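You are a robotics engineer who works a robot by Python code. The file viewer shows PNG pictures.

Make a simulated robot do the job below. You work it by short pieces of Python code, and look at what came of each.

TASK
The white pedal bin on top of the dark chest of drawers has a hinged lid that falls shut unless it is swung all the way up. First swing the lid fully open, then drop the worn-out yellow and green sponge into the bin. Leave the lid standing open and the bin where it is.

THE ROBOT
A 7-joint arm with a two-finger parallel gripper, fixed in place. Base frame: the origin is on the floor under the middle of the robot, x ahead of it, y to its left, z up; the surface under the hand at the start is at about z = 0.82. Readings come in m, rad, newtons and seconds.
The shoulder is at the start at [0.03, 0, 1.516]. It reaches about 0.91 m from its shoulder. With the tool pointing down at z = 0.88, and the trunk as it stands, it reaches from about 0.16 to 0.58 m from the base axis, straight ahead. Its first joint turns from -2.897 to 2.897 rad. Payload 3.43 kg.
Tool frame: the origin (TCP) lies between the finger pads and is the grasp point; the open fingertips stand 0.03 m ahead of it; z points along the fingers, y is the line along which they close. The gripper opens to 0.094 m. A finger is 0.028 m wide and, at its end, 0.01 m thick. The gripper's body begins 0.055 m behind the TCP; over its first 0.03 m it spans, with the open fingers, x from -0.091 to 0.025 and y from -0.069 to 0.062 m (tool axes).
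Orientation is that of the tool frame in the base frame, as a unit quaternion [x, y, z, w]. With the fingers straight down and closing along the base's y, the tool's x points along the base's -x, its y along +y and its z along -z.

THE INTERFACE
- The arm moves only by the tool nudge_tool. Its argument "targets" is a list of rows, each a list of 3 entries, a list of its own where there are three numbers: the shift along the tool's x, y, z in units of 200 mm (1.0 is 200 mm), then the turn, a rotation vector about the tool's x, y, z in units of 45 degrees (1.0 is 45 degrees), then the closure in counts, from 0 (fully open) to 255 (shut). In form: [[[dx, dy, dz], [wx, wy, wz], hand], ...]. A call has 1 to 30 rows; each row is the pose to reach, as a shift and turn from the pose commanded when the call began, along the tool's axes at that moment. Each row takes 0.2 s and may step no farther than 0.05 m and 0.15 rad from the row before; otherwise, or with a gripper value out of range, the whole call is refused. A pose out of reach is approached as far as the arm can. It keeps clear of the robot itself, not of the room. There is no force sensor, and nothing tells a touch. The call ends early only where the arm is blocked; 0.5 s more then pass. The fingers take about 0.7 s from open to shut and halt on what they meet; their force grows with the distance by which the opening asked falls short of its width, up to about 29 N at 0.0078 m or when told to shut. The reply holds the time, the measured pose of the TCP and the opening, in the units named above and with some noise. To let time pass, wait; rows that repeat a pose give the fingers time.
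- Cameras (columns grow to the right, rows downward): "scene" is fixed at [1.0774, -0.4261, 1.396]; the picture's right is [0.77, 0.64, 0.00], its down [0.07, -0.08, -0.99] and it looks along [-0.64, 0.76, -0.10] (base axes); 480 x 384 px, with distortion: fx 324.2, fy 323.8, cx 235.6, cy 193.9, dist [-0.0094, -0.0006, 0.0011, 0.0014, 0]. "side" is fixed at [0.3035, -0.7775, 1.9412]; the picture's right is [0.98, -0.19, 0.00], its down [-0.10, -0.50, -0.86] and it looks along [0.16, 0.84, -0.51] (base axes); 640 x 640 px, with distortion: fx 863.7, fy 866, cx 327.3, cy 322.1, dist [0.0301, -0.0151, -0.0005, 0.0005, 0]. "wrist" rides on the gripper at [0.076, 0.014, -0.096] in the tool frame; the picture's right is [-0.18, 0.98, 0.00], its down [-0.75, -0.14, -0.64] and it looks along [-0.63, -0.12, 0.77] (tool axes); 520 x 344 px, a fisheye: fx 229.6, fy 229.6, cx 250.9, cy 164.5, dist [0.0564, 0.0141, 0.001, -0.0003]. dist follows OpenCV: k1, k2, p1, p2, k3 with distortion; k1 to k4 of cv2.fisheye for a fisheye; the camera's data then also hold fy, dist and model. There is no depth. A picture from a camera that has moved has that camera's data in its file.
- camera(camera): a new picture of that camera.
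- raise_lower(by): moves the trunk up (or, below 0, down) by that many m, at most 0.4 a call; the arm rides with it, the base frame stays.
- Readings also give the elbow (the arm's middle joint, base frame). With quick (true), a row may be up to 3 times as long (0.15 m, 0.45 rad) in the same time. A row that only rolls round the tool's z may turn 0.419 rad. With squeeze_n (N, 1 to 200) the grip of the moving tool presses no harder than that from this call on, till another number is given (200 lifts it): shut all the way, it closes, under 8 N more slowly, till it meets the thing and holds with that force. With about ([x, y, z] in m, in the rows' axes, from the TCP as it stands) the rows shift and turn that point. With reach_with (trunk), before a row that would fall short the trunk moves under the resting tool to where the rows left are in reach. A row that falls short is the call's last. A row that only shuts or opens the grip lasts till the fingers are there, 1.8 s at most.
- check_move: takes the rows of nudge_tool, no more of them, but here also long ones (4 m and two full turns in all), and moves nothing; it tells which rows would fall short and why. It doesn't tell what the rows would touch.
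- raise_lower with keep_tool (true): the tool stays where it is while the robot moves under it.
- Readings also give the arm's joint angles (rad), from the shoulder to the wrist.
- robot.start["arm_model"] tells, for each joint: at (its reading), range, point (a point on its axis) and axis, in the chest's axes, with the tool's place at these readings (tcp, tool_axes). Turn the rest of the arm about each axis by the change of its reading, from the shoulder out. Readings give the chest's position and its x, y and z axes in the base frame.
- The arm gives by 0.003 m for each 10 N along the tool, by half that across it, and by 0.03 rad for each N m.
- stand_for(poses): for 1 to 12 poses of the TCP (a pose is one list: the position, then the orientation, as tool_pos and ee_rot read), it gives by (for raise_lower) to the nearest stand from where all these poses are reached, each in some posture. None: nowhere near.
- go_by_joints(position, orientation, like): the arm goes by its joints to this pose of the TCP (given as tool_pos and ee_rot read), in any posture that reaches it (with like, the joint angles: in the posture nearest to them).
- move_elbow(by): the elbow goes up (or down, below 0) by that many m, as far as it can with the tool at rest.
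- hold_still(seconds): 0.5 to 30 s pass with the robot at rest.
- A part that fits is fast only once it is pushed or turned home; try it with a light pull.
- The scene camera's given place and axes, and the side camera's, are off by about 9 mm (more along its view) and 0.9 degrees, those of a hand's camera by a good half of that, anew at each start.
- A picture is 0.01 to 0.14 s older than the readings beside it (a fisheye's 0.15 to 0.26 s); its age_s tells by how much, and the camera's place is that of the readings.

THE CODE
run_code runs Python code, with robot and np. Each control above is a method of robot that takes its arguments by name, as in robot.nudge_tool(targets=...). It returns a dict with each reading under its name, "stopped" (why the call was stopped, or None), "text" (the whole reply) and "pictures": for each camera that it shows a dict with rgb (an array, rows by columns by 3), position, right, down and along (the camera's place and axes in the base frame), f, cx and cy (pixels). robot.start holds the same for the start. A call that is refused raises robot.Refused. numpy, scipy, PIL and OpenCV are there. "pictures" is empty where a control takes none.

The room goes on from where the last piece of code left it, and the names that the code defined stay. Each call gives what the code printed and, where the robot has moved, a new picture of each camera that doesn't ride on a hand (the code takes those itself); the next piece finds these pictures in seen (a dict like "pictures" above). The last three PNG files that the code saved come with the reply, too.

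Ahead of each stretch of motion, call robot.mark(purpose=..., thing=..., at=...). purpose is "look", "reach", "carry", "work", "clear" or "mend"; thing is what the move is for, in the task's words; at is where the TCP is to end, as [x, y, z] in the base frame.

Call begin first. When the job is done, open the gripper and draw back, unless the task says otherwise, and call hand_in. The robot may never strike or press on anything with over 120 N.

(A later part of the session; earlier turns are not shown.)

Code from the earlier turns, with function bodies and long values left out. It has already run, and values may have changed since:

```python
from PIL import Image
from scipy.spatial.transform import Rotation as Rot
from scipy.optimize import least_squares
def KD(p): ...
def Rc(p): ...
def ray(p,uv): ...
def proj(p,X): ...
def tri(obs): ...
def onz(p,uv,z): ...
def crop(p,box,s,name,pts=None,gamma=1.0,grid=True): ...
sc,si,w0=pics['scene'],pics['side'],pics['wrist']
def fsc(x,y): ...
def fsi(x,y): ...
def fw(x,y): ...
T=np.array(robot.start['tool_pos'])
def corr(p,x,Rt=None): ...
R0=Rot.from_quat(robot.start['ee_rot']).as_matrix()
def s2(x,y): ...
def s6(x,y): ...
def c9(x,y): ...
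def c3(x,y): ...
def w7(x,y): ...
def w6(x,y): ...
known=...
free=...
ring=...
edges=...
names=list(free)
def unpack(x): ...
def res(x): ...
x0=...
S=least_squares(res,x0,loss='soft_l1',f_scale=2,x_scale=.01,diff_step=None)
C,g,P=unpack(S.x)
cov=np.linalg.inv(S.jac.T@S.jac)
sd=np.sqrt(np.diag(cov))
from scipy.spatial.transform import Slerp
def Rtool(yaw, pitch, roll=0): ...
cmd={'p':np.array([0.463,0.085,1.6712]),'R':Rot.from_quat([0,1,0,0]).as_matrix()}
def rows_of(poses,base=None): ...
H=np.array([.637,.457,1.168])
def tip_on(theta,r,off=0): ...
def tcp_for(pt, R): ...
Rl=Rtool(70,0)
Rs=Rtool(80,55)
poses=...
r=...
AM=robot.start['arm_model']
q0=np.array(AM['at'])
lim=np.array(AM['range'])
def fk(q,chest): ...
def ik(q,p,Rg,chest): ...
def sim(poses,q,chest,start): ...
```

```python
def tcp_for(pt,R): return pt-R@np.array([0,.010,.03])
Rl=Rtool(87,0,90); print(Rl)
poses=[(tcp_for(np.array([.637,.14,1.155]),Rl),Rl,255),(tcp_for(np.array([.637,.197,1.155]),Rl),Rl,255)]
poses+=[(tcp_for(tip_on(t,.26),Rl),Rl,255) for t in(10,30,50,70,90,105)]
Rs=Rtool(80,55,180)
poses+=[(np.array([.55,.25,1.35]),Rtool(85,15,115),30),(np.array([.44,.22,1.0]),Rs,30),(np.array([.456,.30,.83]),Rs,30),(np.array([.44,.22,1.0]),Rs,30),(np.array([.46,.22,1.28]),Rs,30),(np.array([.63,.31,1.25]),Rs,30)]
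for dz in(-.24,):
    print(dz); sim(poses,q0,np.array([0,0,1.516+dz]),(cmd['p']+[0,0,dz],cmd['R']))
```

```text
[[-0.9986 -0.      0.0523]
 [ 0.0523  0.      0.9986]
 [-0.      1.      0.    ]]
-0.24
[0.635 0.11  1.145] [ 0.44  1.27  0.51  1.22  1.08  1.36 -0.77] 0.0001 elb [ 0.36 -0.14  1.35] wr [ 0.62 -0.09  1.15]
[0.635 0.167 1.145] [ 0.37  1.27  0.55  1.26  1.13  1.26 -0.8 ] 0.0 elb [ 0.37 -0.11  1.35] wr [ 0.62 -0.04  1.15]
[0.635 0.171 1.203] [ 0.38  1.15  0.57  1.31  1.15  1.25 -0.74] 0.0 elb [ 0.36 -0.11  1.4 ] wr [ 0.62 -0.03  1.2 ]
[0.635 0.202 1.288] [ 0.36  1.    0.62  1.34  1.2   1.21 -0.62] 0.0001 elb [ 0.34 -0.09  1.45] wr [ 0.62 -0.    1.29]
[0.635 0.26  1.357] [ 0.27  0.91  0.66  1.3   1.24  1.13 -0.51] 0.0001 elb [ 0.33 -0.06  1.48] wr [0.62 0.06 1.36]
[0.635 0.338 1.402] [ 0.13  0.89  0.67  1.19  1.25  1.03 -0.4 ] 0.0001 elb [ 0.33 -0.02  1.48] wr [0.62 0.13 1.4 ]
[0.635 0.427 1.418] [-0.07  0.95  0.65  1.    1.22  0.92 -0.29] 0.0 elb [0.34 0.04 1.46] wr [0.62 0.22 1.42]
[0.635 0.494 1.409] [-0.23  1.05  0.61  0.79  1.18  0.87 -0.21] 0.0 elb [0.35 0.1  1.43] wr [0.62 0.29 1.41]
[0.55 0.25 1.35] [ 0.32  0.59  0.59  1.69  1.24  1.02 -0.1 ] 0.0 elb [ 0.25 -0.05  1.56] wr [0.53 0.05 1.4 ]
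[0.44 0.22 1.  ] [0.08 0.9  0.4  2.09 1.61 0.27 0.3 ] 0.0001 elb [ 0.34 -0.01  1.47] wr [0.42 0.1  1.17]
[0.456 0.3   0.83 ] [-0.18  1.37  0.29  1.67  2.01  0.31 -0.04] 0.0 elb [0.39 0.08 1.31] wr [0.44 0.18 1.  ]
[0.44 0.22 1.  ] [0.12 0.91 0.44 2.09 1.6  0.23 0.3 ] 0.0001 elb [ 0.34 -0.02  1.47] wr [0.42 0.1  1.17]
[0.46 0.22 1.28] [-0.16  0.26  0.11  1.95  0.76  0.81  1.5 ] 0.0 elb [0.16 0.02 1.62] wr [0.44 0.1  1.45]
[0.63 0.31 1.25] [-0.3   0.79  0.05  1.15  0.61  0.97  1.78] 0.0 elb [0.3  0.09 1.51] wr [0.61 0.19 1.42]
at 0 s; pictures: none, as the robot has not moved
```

```python
def state(r):
    return np.array(r['tool_pos']),Rot.from_quat(r['ee_rot']).as_matrix()
def run(poses,**kw):
    global last
    r=robot.nudge_tool(targets=rows_of(poses),**kw); last=r
    p,R=state(r)
    print('stopped',r['stopped'],'| pos',p,'err',p-poses[-1][0],'rot err',Rot.from_matrix(R@poses[-1][1].T).as_rotvec(),'grip',r['grip_width'],'q',r['joint angles'],'chest',r['chest position'])
    if r['stopped'] is None: cmd['p'],cmd['R']=np.array(poses[-1][0]),poses[-1][1]
    else: cmd['p'],cmd['R']=p,R; print(r['text'])
    return r
def ease(n):
    s=np.arange(1,n+1)/n; return .35*s+.65*(3*s**2-2*s**3)
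def line(p1,R1,h0,h1,n):
    sl=Slerp([0,1],Rot.from_matrix([cmd['R'],R1]))
    return [(cmd['p']+(p1-cmd['p'])*s,sl(s).as_matrix(),h0+(h1-h0)*min(1,s*1.3)) for s in ease(n)]
pre=tcp_for(np.array([.637,.145,1.153]),Rl)
robot.mark(purpose='reach',thing='lid of the pedal bin',at=list(map(float,pre)))
r=robot.raise_lower(by=-.24); print(r['text'])
p,R=state(r); print(p-(cmd['p']+[0,0,-.24]))
cmd['p']=cmd['p']+[0,0,-.24]
if np.linalg.norm(p-cmd['p'])>.003: cmd['p']=p
r=run(line(pre,Rl,0,255,16))
r=robot.camera(camera='wrist'); w1=r['pictures']['wrist']; st1=state(r)
Image.fromarray(w1['rgb']).resize((1040,688),Image.LANCZOS).save('w.png')
```

```text
time: 3.4
tool_pos: [0.4626, 0.0846, 1.431]
ee_rot: [0.001, 1.0, 0.0, 0.0]
grip_width: 0.094
joint angles: [-0.016, 0.187, 0.211, 1.471, -0.038, 1.489, 0.229]
elbow: [0.1351, 0.0104, 1.6273]
trunk travel left (down, up): [-0.285, 0.305]
chest position: [-0.0002, 0.0012, 1.2762]
chest axes: [[1.0, 0.0, -0.0002], [0.0, 1.0, 0.0], [0.0002, 0.0, 1.0]]
[-0.0004 -0.0004 -0.0002]
stopped None | pos [0.6351 0.1158 1.1426] err [-0.0003  0.0008 -0.0004] rot err [-0.     -0.0014  0.0029] grip 0.0002 q [0.44, 1.278, 0.531, 1.223, 1.068, 1.34, -0.773] chest [-0.0, 0.001, 1.2763]
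Traceback (most recent call last):
  File "code9", line 24, in <module>
    r=robot.camera(camera='wrist'); w1=r['pictures']['wrist']; st1=state(r)
                                                                   ~~~~~^^^
  File "code9", line 3, in state
    return np.array(r['tool_pos']),Rot.from_quat(r['ee_rot']).as_matrix()
                    ~^^^^^^^^^^^^
KeyError: 'tool_pos'
at 7 s; pictures: scene, side
```

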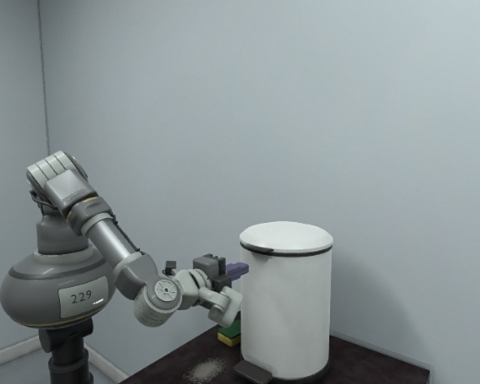

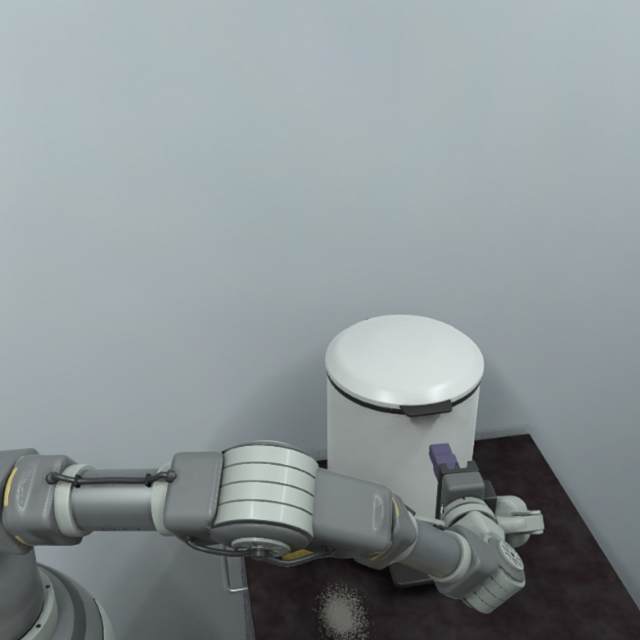

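```python
st1=state(last); sc1,si1=seen['scene'],seen['side']
w1c=corr(w1,S.x[12:18],st1[1])
aa=np.linspace(0,2*np.pi,90)
mdl=np.r_[[P[k] for k in('tabL','tabR','tabLi','tabRi')],np.c_[g[0]+g[2]*np.cos(aa),g[1]+g[2]*np.sin(aa),g[3]+0*aa]]
tp=np.array([st1[0]+st1[1]@[a,b,.03] for a in(-.014,.014) for b in(-.01,.01)])
crop(w1c,(0,0,520,344),2,'w.png',pts=np.r_[mdl,tp])
crop(corr(sc1,S.x[:6]),(150,230,290,340),7,'sc.png',pts=np.r_[mdl[:4],tp])
crop(corr(si1,S.x[6:12]),(380,380,560,620),4,'si.png',pts=np.r_[mdl[:4],tp])
```

```text
at 7 s; pictures: w.png, sc.png, si.png
```

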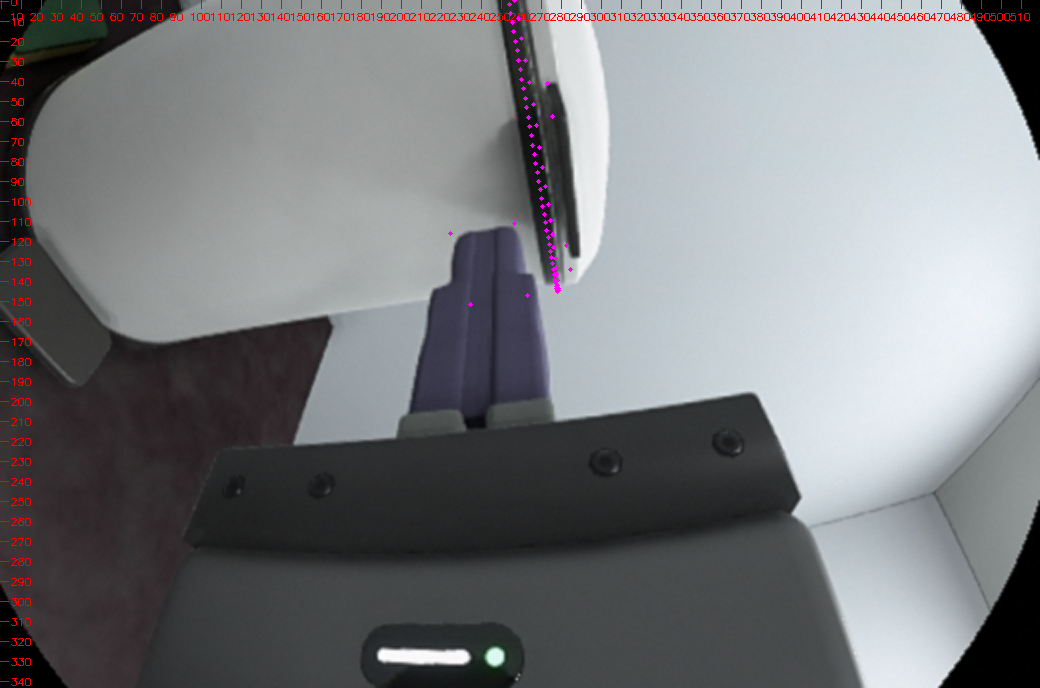

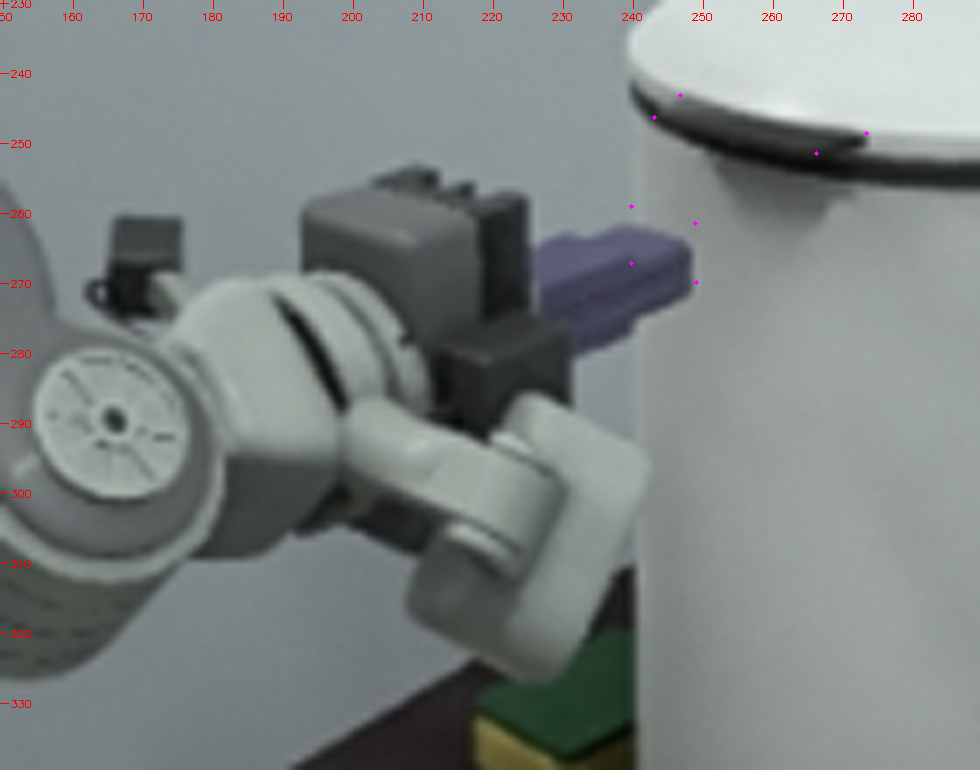

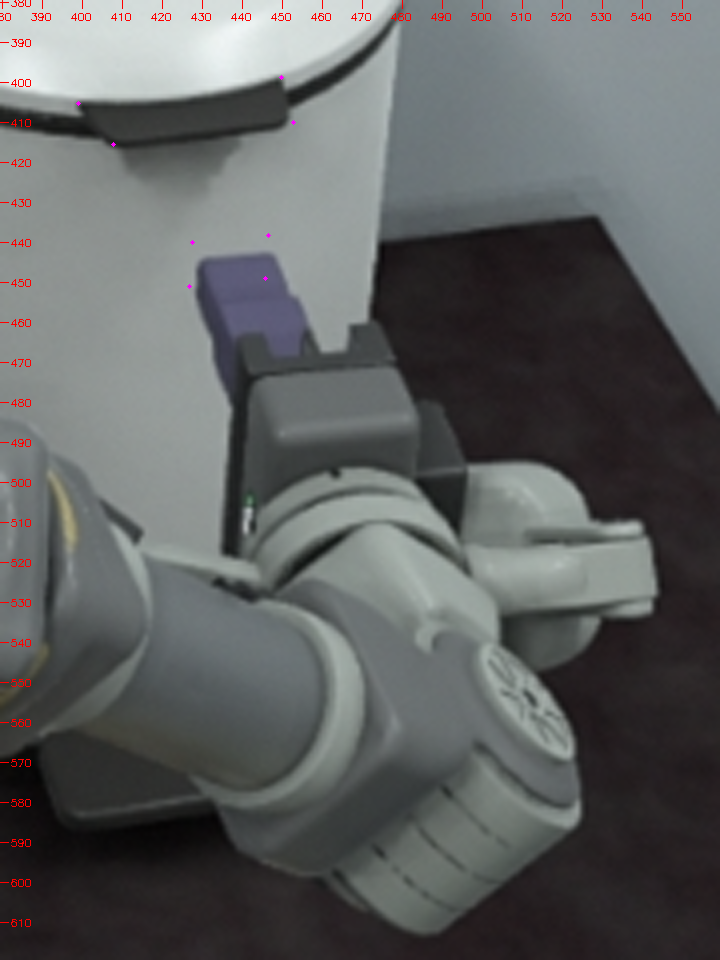

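```python
crop(w1c,(215,0,325,150),7,'w.png',gamma=.7)
crop(w1c,(0,0,180,200),5,'w2.png',gamma=.6)
```

```text
at 7 s; pictures: w.png, w2.png
```

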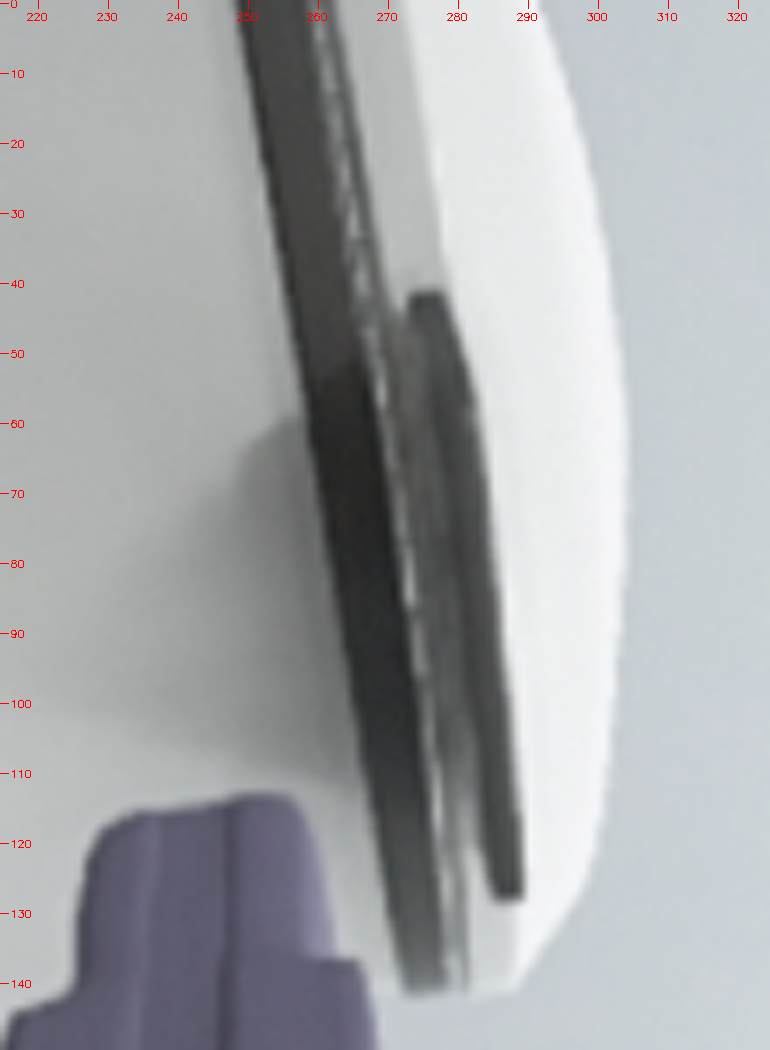

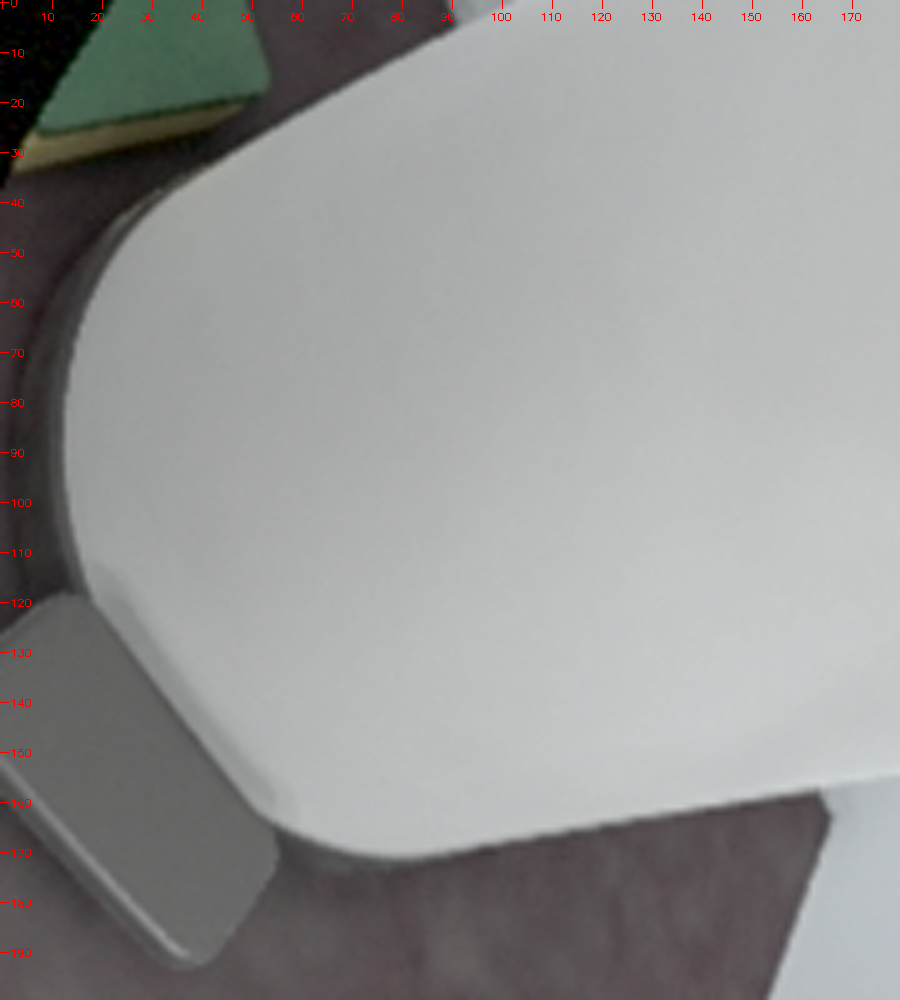

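```python
T1,R1=cmd['p'].copy(),cmd['R'].copy()
# give the wrist pictures the noise-free commanded pose
def wcam(T,R,p):
    q=dict(p); q['position']=T+R@np.array([.076,.014,-.096])+0*T
    return q
print(R0.T@(w0['position']-T), R1.T@(w1['position']-T1)); print(Rc(w0)@R0, Rc(w1)@R1)
known+=[('si',T1+R1@[0,.009,.029],(439,443.5),.8),('sc',T1+R1@[-.014,0,.029],(248.2,268.3),.5),('w1',T1+R1@[.014,0,.03],(241.5,114.3),1)]
free['tabLi'].append(('w1',(278,41),1)); free['tabL'].append(('w1',(282.5,56),3)); free['tabR'].append(('w1',(289.5,130),2))
free['pedR'].append(('w1',(39,194.5),1.5)); free['spFR'].append(('w1',(54.5,17.5),1.2)); free['spNR'].append(('w1',(5.5,26.5),1.5)); free['cFR'].append(('w1',(165.9,163.5),1))
ring['basetop'].append(('w1',[(21.5,50),(14,70),(12.3,90),(14.5,110),(62,168),(78,171)]))
def unpack(x):
    C={'sc':corr(sc,x[:6]),'si':corr(si,x[6:12]),'w':corr(w0,x[12:18],R0),'w1':corr(w1,x[12:18],R1)}
    g=x[18:30]; P=dict(zip(names,x[30:].reshape(-1,3))); return C,g,P
res0=res
def res2(x):
    C,g,P=unpack(x); aa=np.linspace(-1.6,0,200)
    Q=proj(C['w1'],np.c_[g[0]+g[2]*np.cos(aa),g[1]+g[2]*np.sin(aa),g[3]+0*aa])
    Qn=proj(C['w1'],[[g[0],g[1]-g[2],g[3]]])[0]
    return np.r_[res0(x),(Q[:,1].max()-141.3)/.7,(Qn[0]-(272.5+(Qn[1]-70)*.115))/1.]
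S=least_squares(res2,S.x,loss='soft_l1',f_scale=2,x_scale=.01)
C,g,P=unpack(S.x); print(S.cost,len(S.fun)); print(S.x[:18].reshape(3,6)); print(g)
cov=np.linalg.inv(S.jac.T@S.jac); sd=np.sqrt(np.diag(cov)); print(sd[18:30])
for i,n in enumerate(names): print(n,P[n],sd[30+3*i:33+3*i])
print(np.round(S.fun,1))
```

```text
[ 0.0779  0.0126 -0.095 ] [ 0.0784  0.0133 -0.0948]
[[-0.1833  0.9831  0.0004]
 [-0.7546 -0.1404 -0.641 ]
 [-0.6301 -0.1178  0.7675]] [[-0.1829  0.9831  0.0007]
 [-0.755  -0.14   -0.6406]
 [-0.6296 -0.1177  0.7679]]
31.989943480150913 193
[[-0.004   0.0043  0.0002 -0.0178 -0.006  -0.016 ]
 [ 0.0039  0.0094 -0.0097 -0.003   0.0061  0.0038]
 [ 0.0022  0.0042 -0.0058 -0.0034 -0.007  -0.0084]]
[ 0.6355  0.332   0.1254  1.1694  0.1228  0.849   0.819   0.3599  0.5296
  0.9672 -0.086   0.0007]
[0.0009 0.0017 0.0009 0.0008 0.001  0.0019 0.0024 0.0025 0.0042 0.0027
 0.0042 0.0039]
tabL [0.6024 0.1862 1.1761] [0.0012 0.0016 0.0012]
tabR [0.6699 0.1865 1.1759] [0.0014 0.0017 0.0011]
tabLi [0.5962 0.2105 1.1769] [0.0009 0.0014 0.0008]
tabRi [0.6732 0.212  1.1765] [0.0011 0.0018 0.001 ]
spNL [0.4211 0.283  0.8519] [0.0015 0.0025 0.0021]
spNR [0.4861 0.2747 0.852 ] [0.0014 0.0024 0.0021]
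spFL [0.4317 0.3788 0.8519] [0.0017 0.003  0.0023]
spFR [0.4979 0.3715 0.8519] [0.0015 0.0029 0.0022]
pedL [0.5868 0.1584 0.865 ] [0.0017 0.0025 0.0024]
pedR [0.6814 0.1584 0.865 ] [0.0017 0.0023 0.0024]
pile [0.4977 0.1532 0.8212] [0.0023 0.0029 0.0029]
cFR [0.9671 0.5302 0.8192] [0.0022 0.0038 0.0025]
hingeL [0.6008 0.4563 1.178 ] [0.0021 0.0045 0.0041]
[-0.6  0.6  0.  -1.6 -0.5 -1.5  0.6  1.3 -1.4 -0.3  0.6  0.3  0.6  1.2
 -1.7 -0.6 -1.2 -1.4  0.4 -0.3 -0.2  0.5 -0.4 -0.2  0.6  0.4  1.1 -0.8
  0.9 -0.6 -1.7  0.1 -0.2  0.7  0.3 -0.3 -0.2  0.1 -0.2  1.  -0.2 -0.5
 -0.2  0.2 -0.3  0.  -1.9  0.1  0.9 -0.7  0.3 -0.5 -0.2  0.1  0.7  0.4
  0.6  0.1 -0.2  0.1 -0.1 -0.6  0.1 -0.1 -0.2 -0.4 -0.9 -0.   0.3 -0.2
  0.4  0.1  0.   1.  -0.1 -0.6 -0.8 -1.3  0.4  0.4 -0.2  0.1  0.1  0.3
  0.1 -0.5 -0.5 -1.2 -0.   0.6 -0.5  0.1  0.1 -0.   0.4  0.2 -1.   0.7
  0.  -0.4  0.6 -0.4  0.1  0.5  0.2 -0.3  0.2  0.6  0.2 -0.2  0.4 -0.5
  0.1  0.4 -1.1 -0.3 -0.2  0.1  0.   0.2 -0.1  0.6  0.1 -0.  -0.1 -0.
  0.5  1.  -0.1  1.2  0.4  0.  -0.2  0.  -0.7 -0.1  0.4 -0.2 -0.9 -0.4
 -0.5  0.1 -0.4 -0.6 -0.4 -0.2 -0.1  0.2 -0.5  0.8  0.2 -0.3 -2.2  0.1
  0.2  0.4 -0.1 -0.8 -1.  -0.3  0.7  1.   0.   0.2  0.5  1.8 -1.2  0.
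 -0.4  0.4  0.2  0.3 -0.2 -0.5  0.  -0.2  0.2 -0.1 -0.  -0.2  0.2 -0.3
  0.3  0.2  0.4 -0.   0.1  0.2  0.2  0.  -0.  -0.1  0.7]
at 7 s; pictures: none, as the robot has not moved
```

```python
H=np.array([.636,.460,1.173])
under=tcp_for(np.array([.636,.1995,1.162]),Rl)
end=tcp_for(tip_on(90,.261),Rl)
robot.mark(purpose='work',thing='lid of the pedal bin',at=list(map(float,end)))
p0=cmd['p']
poses=[(p0+(under-p0)*np.array([s,s,s*s]),Rl,255) for s in(.25,.6,.88,1.0)]
th=[0,3,7.5,13,19.5,26.5,33.5,40.5,47.5,54.5,61,67,72.5,77.5,81.5,85,88,90]
poses+=[(tcp_for(tip_on(t,.2605),Rl),Rl,255) for t in th]
print(robot.check_move(targets=rows_of(poses))['text'])
r=run(poses)
w2=robot.camera(camera='wrist')['pictures']['wrist']; T2,R2=cmd['p'].copy(),cmd['R'].copy()
Image.fromarray(w2['rgb']).resize((1040,688),Image.LANCZOS).save('w.png')
```

```text
every row is in reach
stopped None | pos [0.6339 0.4309 1.4223] err [-0.0005  0.0009 -0.0012] rot err [-0.     -0.0014  0.0029] grip 0.0002 q [-0.063, 0.955, 0.686, 0.988, 1.182, 0.906, -0.271] chest [-0.0, 0.0013, 1.2763]
at 12 s; pictures: scene, side, w.png
```

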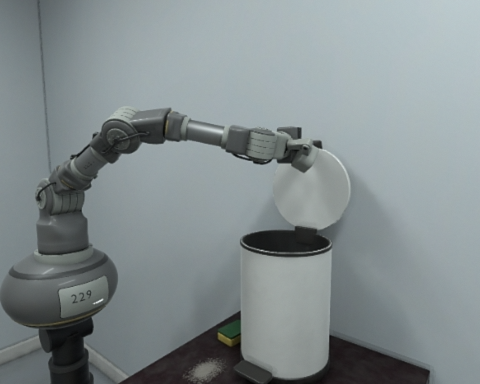

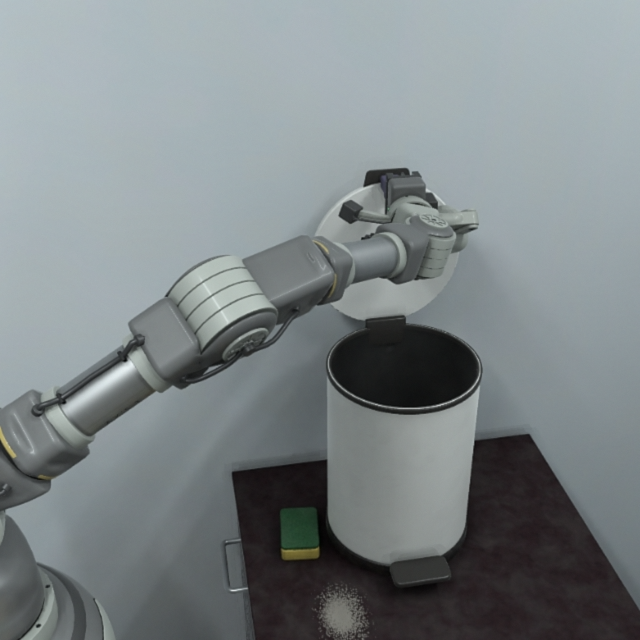

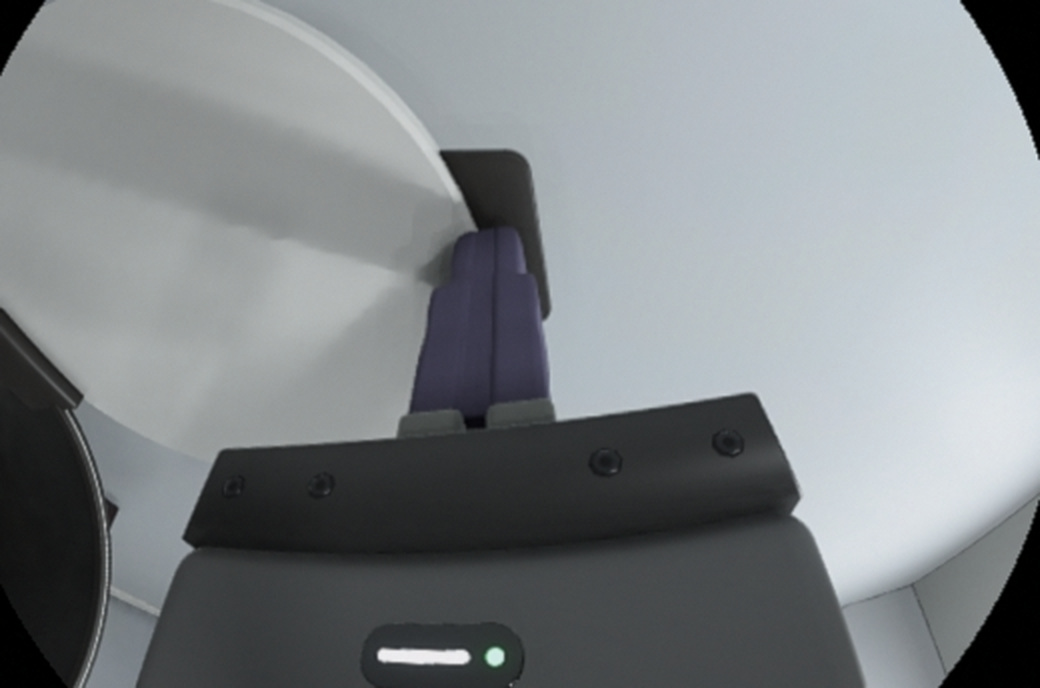

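```python
sc2,si2=corr(seen['scene'],S.x[:6]),corr(seen['side'],S.x[6:12]); w2c=corr(w2,S.x[12:18],R2)
def lidpts(theta,Hh=H):
    aa=np.linspace(0,2*np.pi,60)
    L=np.r_[[P[k] for k in('tabL','tabR','tabLi','tabRi')],np.c_[g[0]+.1265*np.cos(aa),g[1]+.1265*np.sin(aa),1.171+0*aa]]
    return Rot.from_euler('x',-theta,degrees=True).apply(L-Hh)+Hh
crop(w2c,(0,0,330,230),3,'w.png',pts=lidpts(90),gamma=.8)
crop(sc2,(235,115,365,265),7,'sc.png',pts=lidpts(90),gamma=.8)
crop(si2,(300,150,500,360),5,'si.png',pts=lidpts(90),gamma=.8)
```

```text
at 12 s; pictures: w.png, sc.png, si.png
```

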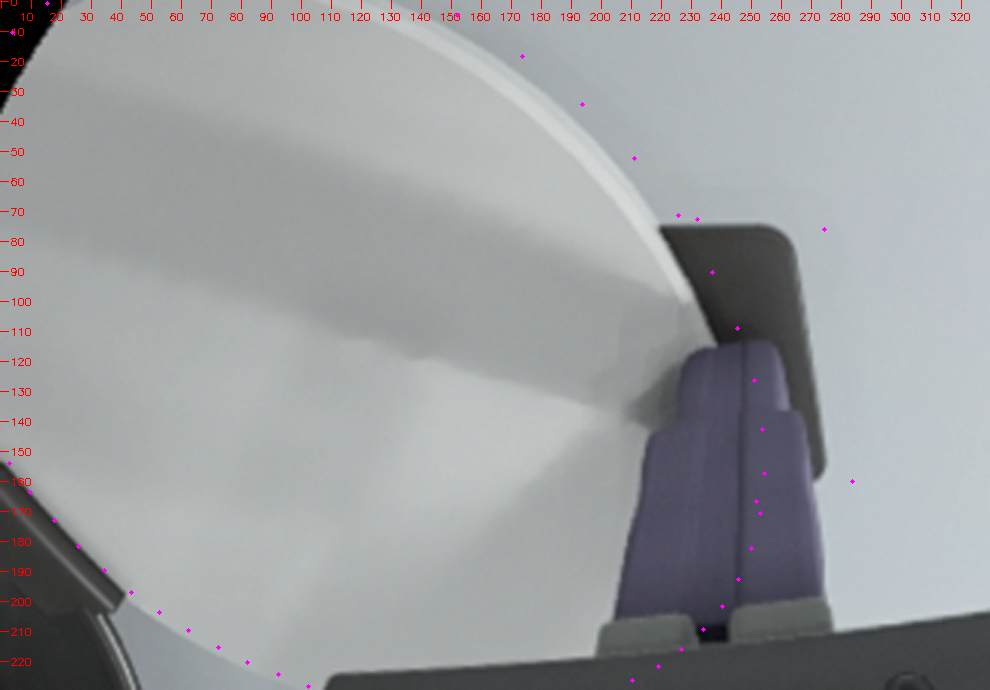

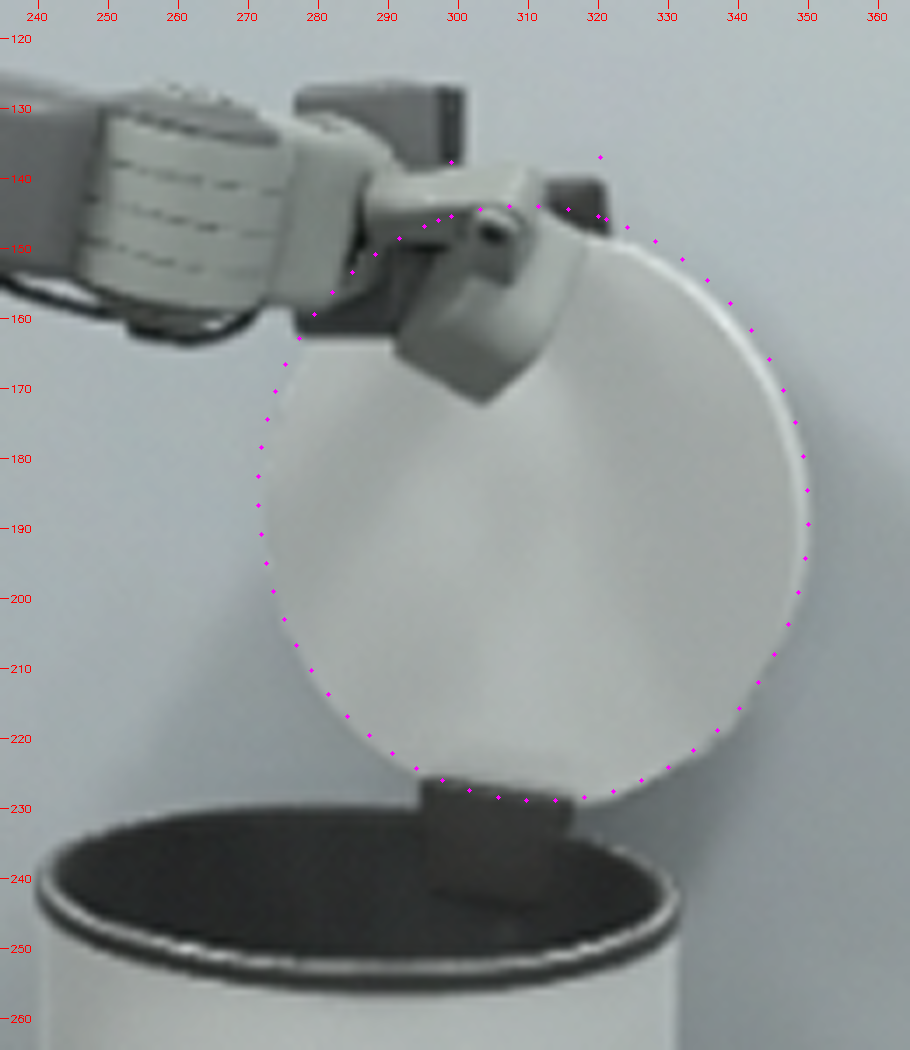

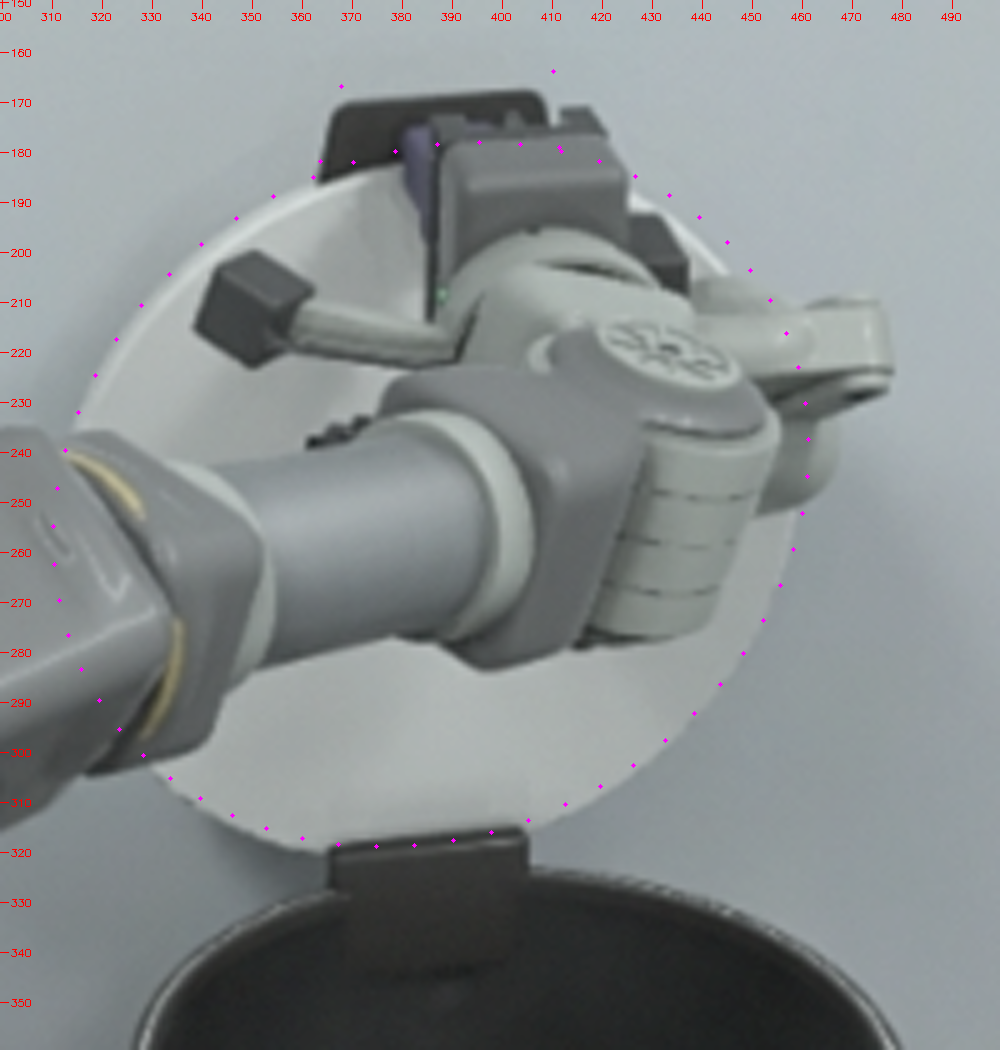

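```python
print(tri([(w2c,(220,75)),(si2,(362.7,186))]), tri([(w2c,(264,75.5)),(si2,(366.5,169.7))]), tri([(w2c,(275.5,160)),(si2,(408.5,167)),(sc2,(321,140))]))
H=np.array([.636,.456,1.172])
poses=[(tcp_for(tip_on(t,.2605),Rl),Rl,255) for t in(92,93.7,95.4,96.8,97.5)]
robot.mark(purpose='work',thing='lid of the pedal bin',at=list(map(float,poses[-1][0])))
r=run(poses)
w3=robot.camera(camera='wrist')['pictures']['wrist']; T3,R3=cmd['p'].copy(),cmd['R'].copy()
w3c=corr(w3,S.x[12:18],R3)
crop(w3c,(0,0,330,230),3,'w.png',gamma=.8)
```

```text
(array([0.5953, 0.463 , 1.4158]), [array([ 0.3, -1. ]), array([0.3, 0.2])]) (array([0.6015, 0.4659, 1.441 ]), [array([ 0.2, -0.9]), array([0.3, 0.1])]) (array([0.6702, 0.4665, 1.4393]), [array([-1.3, -1.7]), array([1.1, 0.4]), array([-0.2, -0.5])])
stopped None | pos [0.635  0.4568 1.4199] err [ 0.0006 -0.0032 -0.0004] rot err [-0.0001 -0.0042  0.0029] grip 0.0002 q [-0.131, 0.993, 0.67, 0.906, 1.161, 0.883, -0.236] chest [0.0001, -0.0001, 1.2756]
at 13 s; pictures: scene, side, w.png
```

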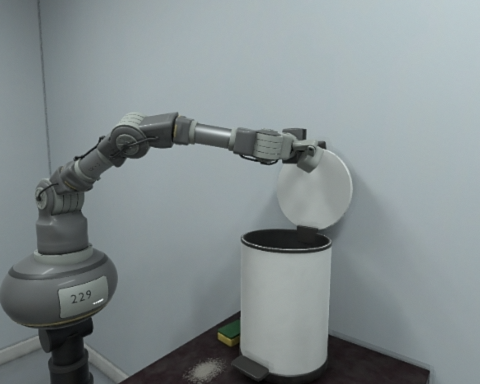

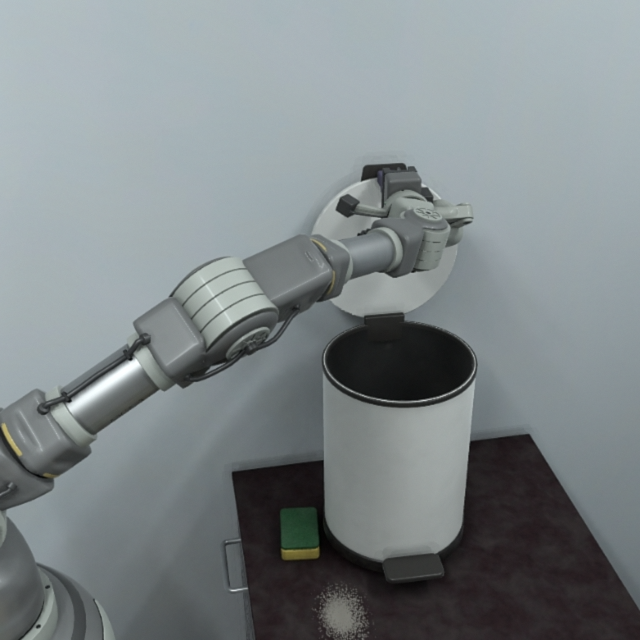

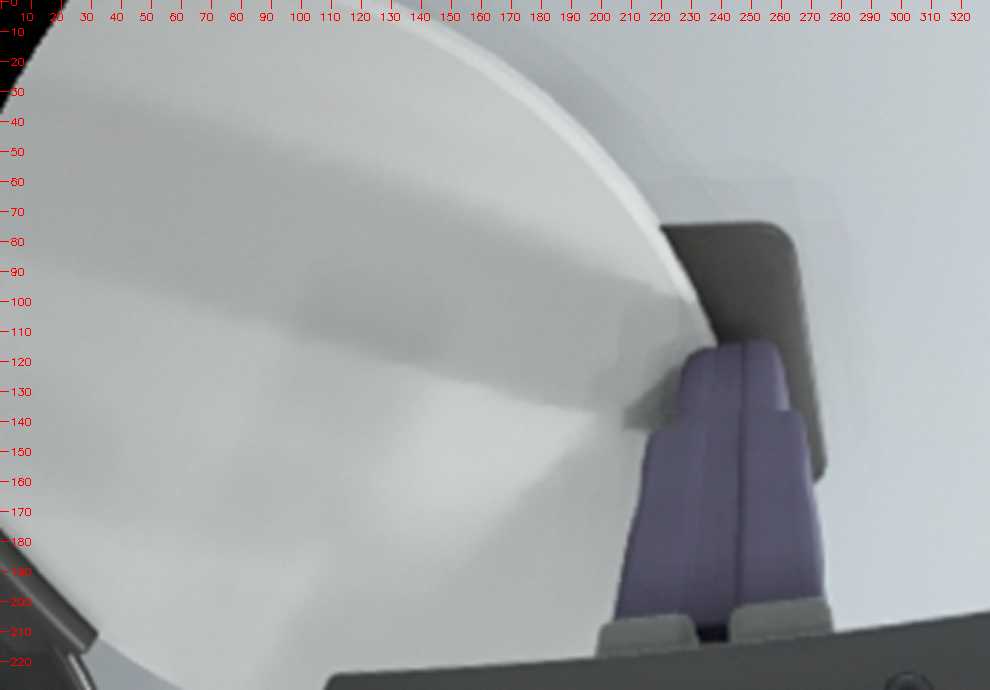

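```python
sc3,si3=corr(seen['scene'],S.x[:6]),corr(seen['side'],S.x[6:12])
aa=np.linspace(0,2*np.pi,60)
binm=np.r_[[P['pedL'],P['pedR']],np.c_[g[0]+g[2]*np.cos(aa),g[1]+g[2]*np.sin(aa),g[3]+0*aa],np.c_[g[0]+g[4]*np.cos(aa),g[1]+g[4]*np.sin(aa),g[5]+0*aa]]
crop(sc3,(205,125,375,384),4,'sc.png',pts=binm,gamma=.7)
crop(si3,(270,290,510,610),3,'si.png',pts=binm,gamma=.7)
crop(si2,(270,290,510,610),3,'si2.png',pts=binm,gamma=.7)
```

```text
at 13 s; pictures: sc.png, si.png, si2.png
```

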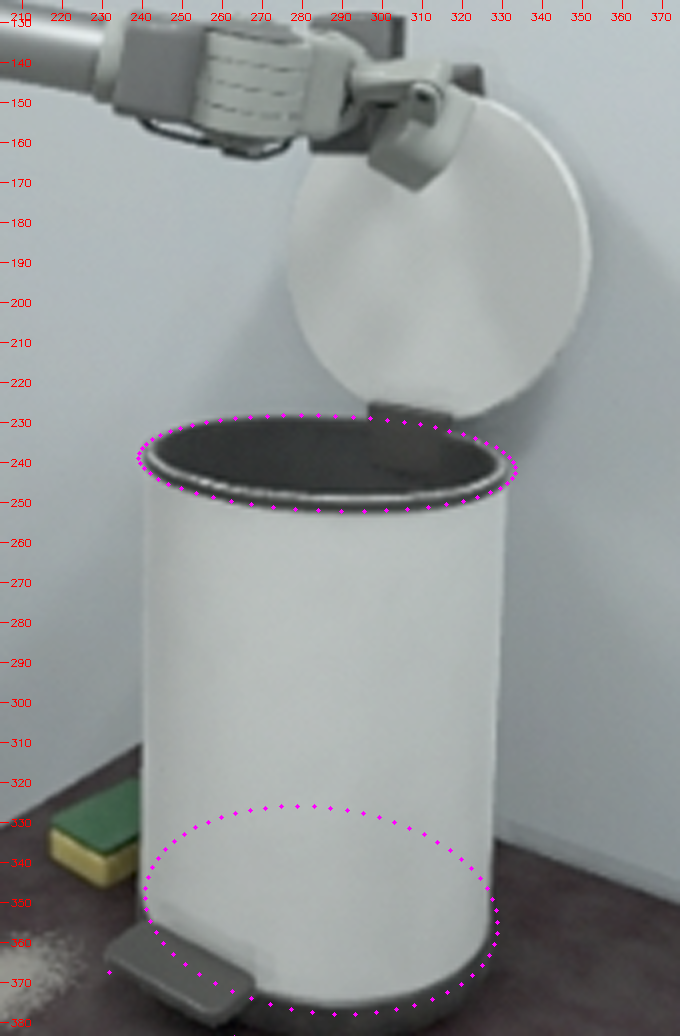

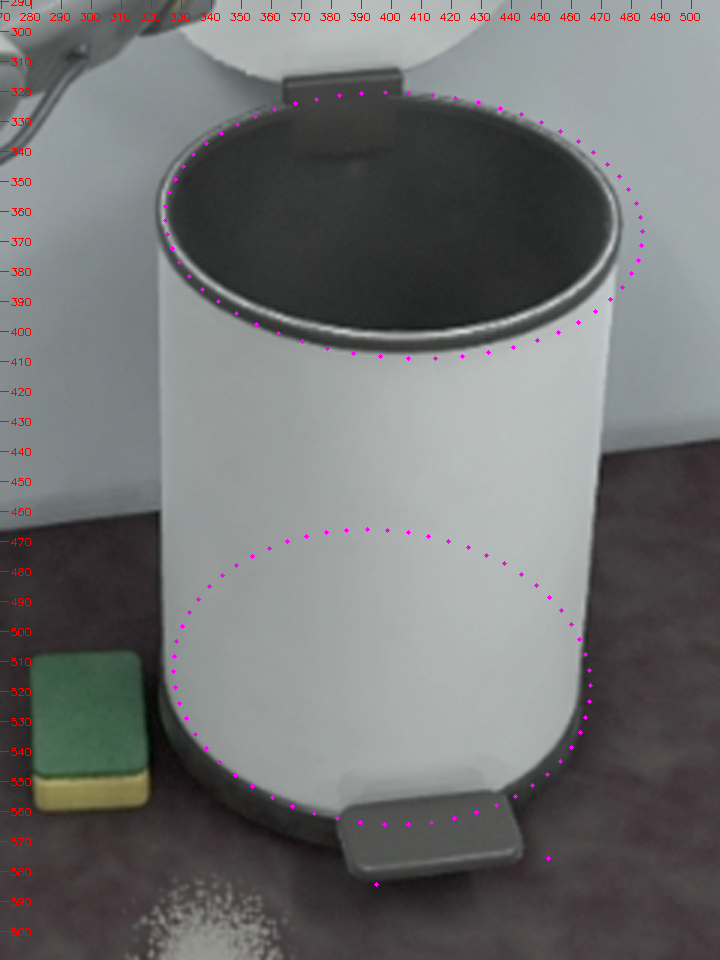

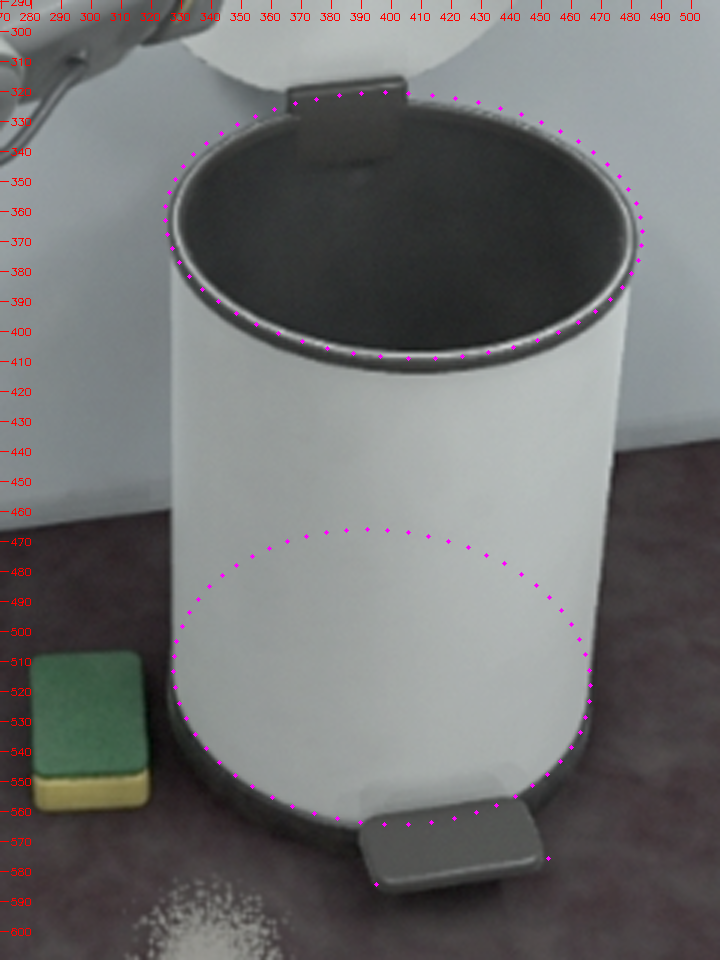

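```python
p0=cmd['p'].copy()
dy=[.003,.007,.012,.017,.021,.025,.028,.031,.034,.038,.044,.052]
poses=[(p0+[0,-d,min(d,.03)*.04],Rl,255) for d in dy]
robot.mark(purpose='mend',thing='pedal bin',at=list(map(float,poses[-1][0])))
r=run(poses)
w4=robot.camera(camera='wrist')['pictures']['wrist']; T4,R4=cmd['p'].copy(),cmd['R'].copy()
w4c=corr(w4,S.x[12:18],R4)
crop(w4c,(0,0,330,300),3,'w.png',gamma=.8)
si4=corr(robot.camera(camera='side')['pictures']['side'],S.x[6:12]); sc4=corr(robot.camera(camera='scene')['pictures']['scene'],S.x[:6])
crop(sc4,(205,125,375,384),4,'sc.png',pts=binm,gamma=.7)
crop(si4,(270,150,510,610),2.5,'si.png',pts=binm,gamma=.7)
```

```text
stopped None | pos [0.6351 0.4079 1.4217] err [ 0.0007 -0.0001  0.0002] rot err [-0.     -0.0014  0.0029] grip 0.0002 q [-0.005, 0.935, 0.702, 1.045, 1.19, 0.925, -0.3] chest [0.0005, 0.0004, 1.2759]
at 16 s; pictures: scene, side, w.png, sc.png, si.png
```

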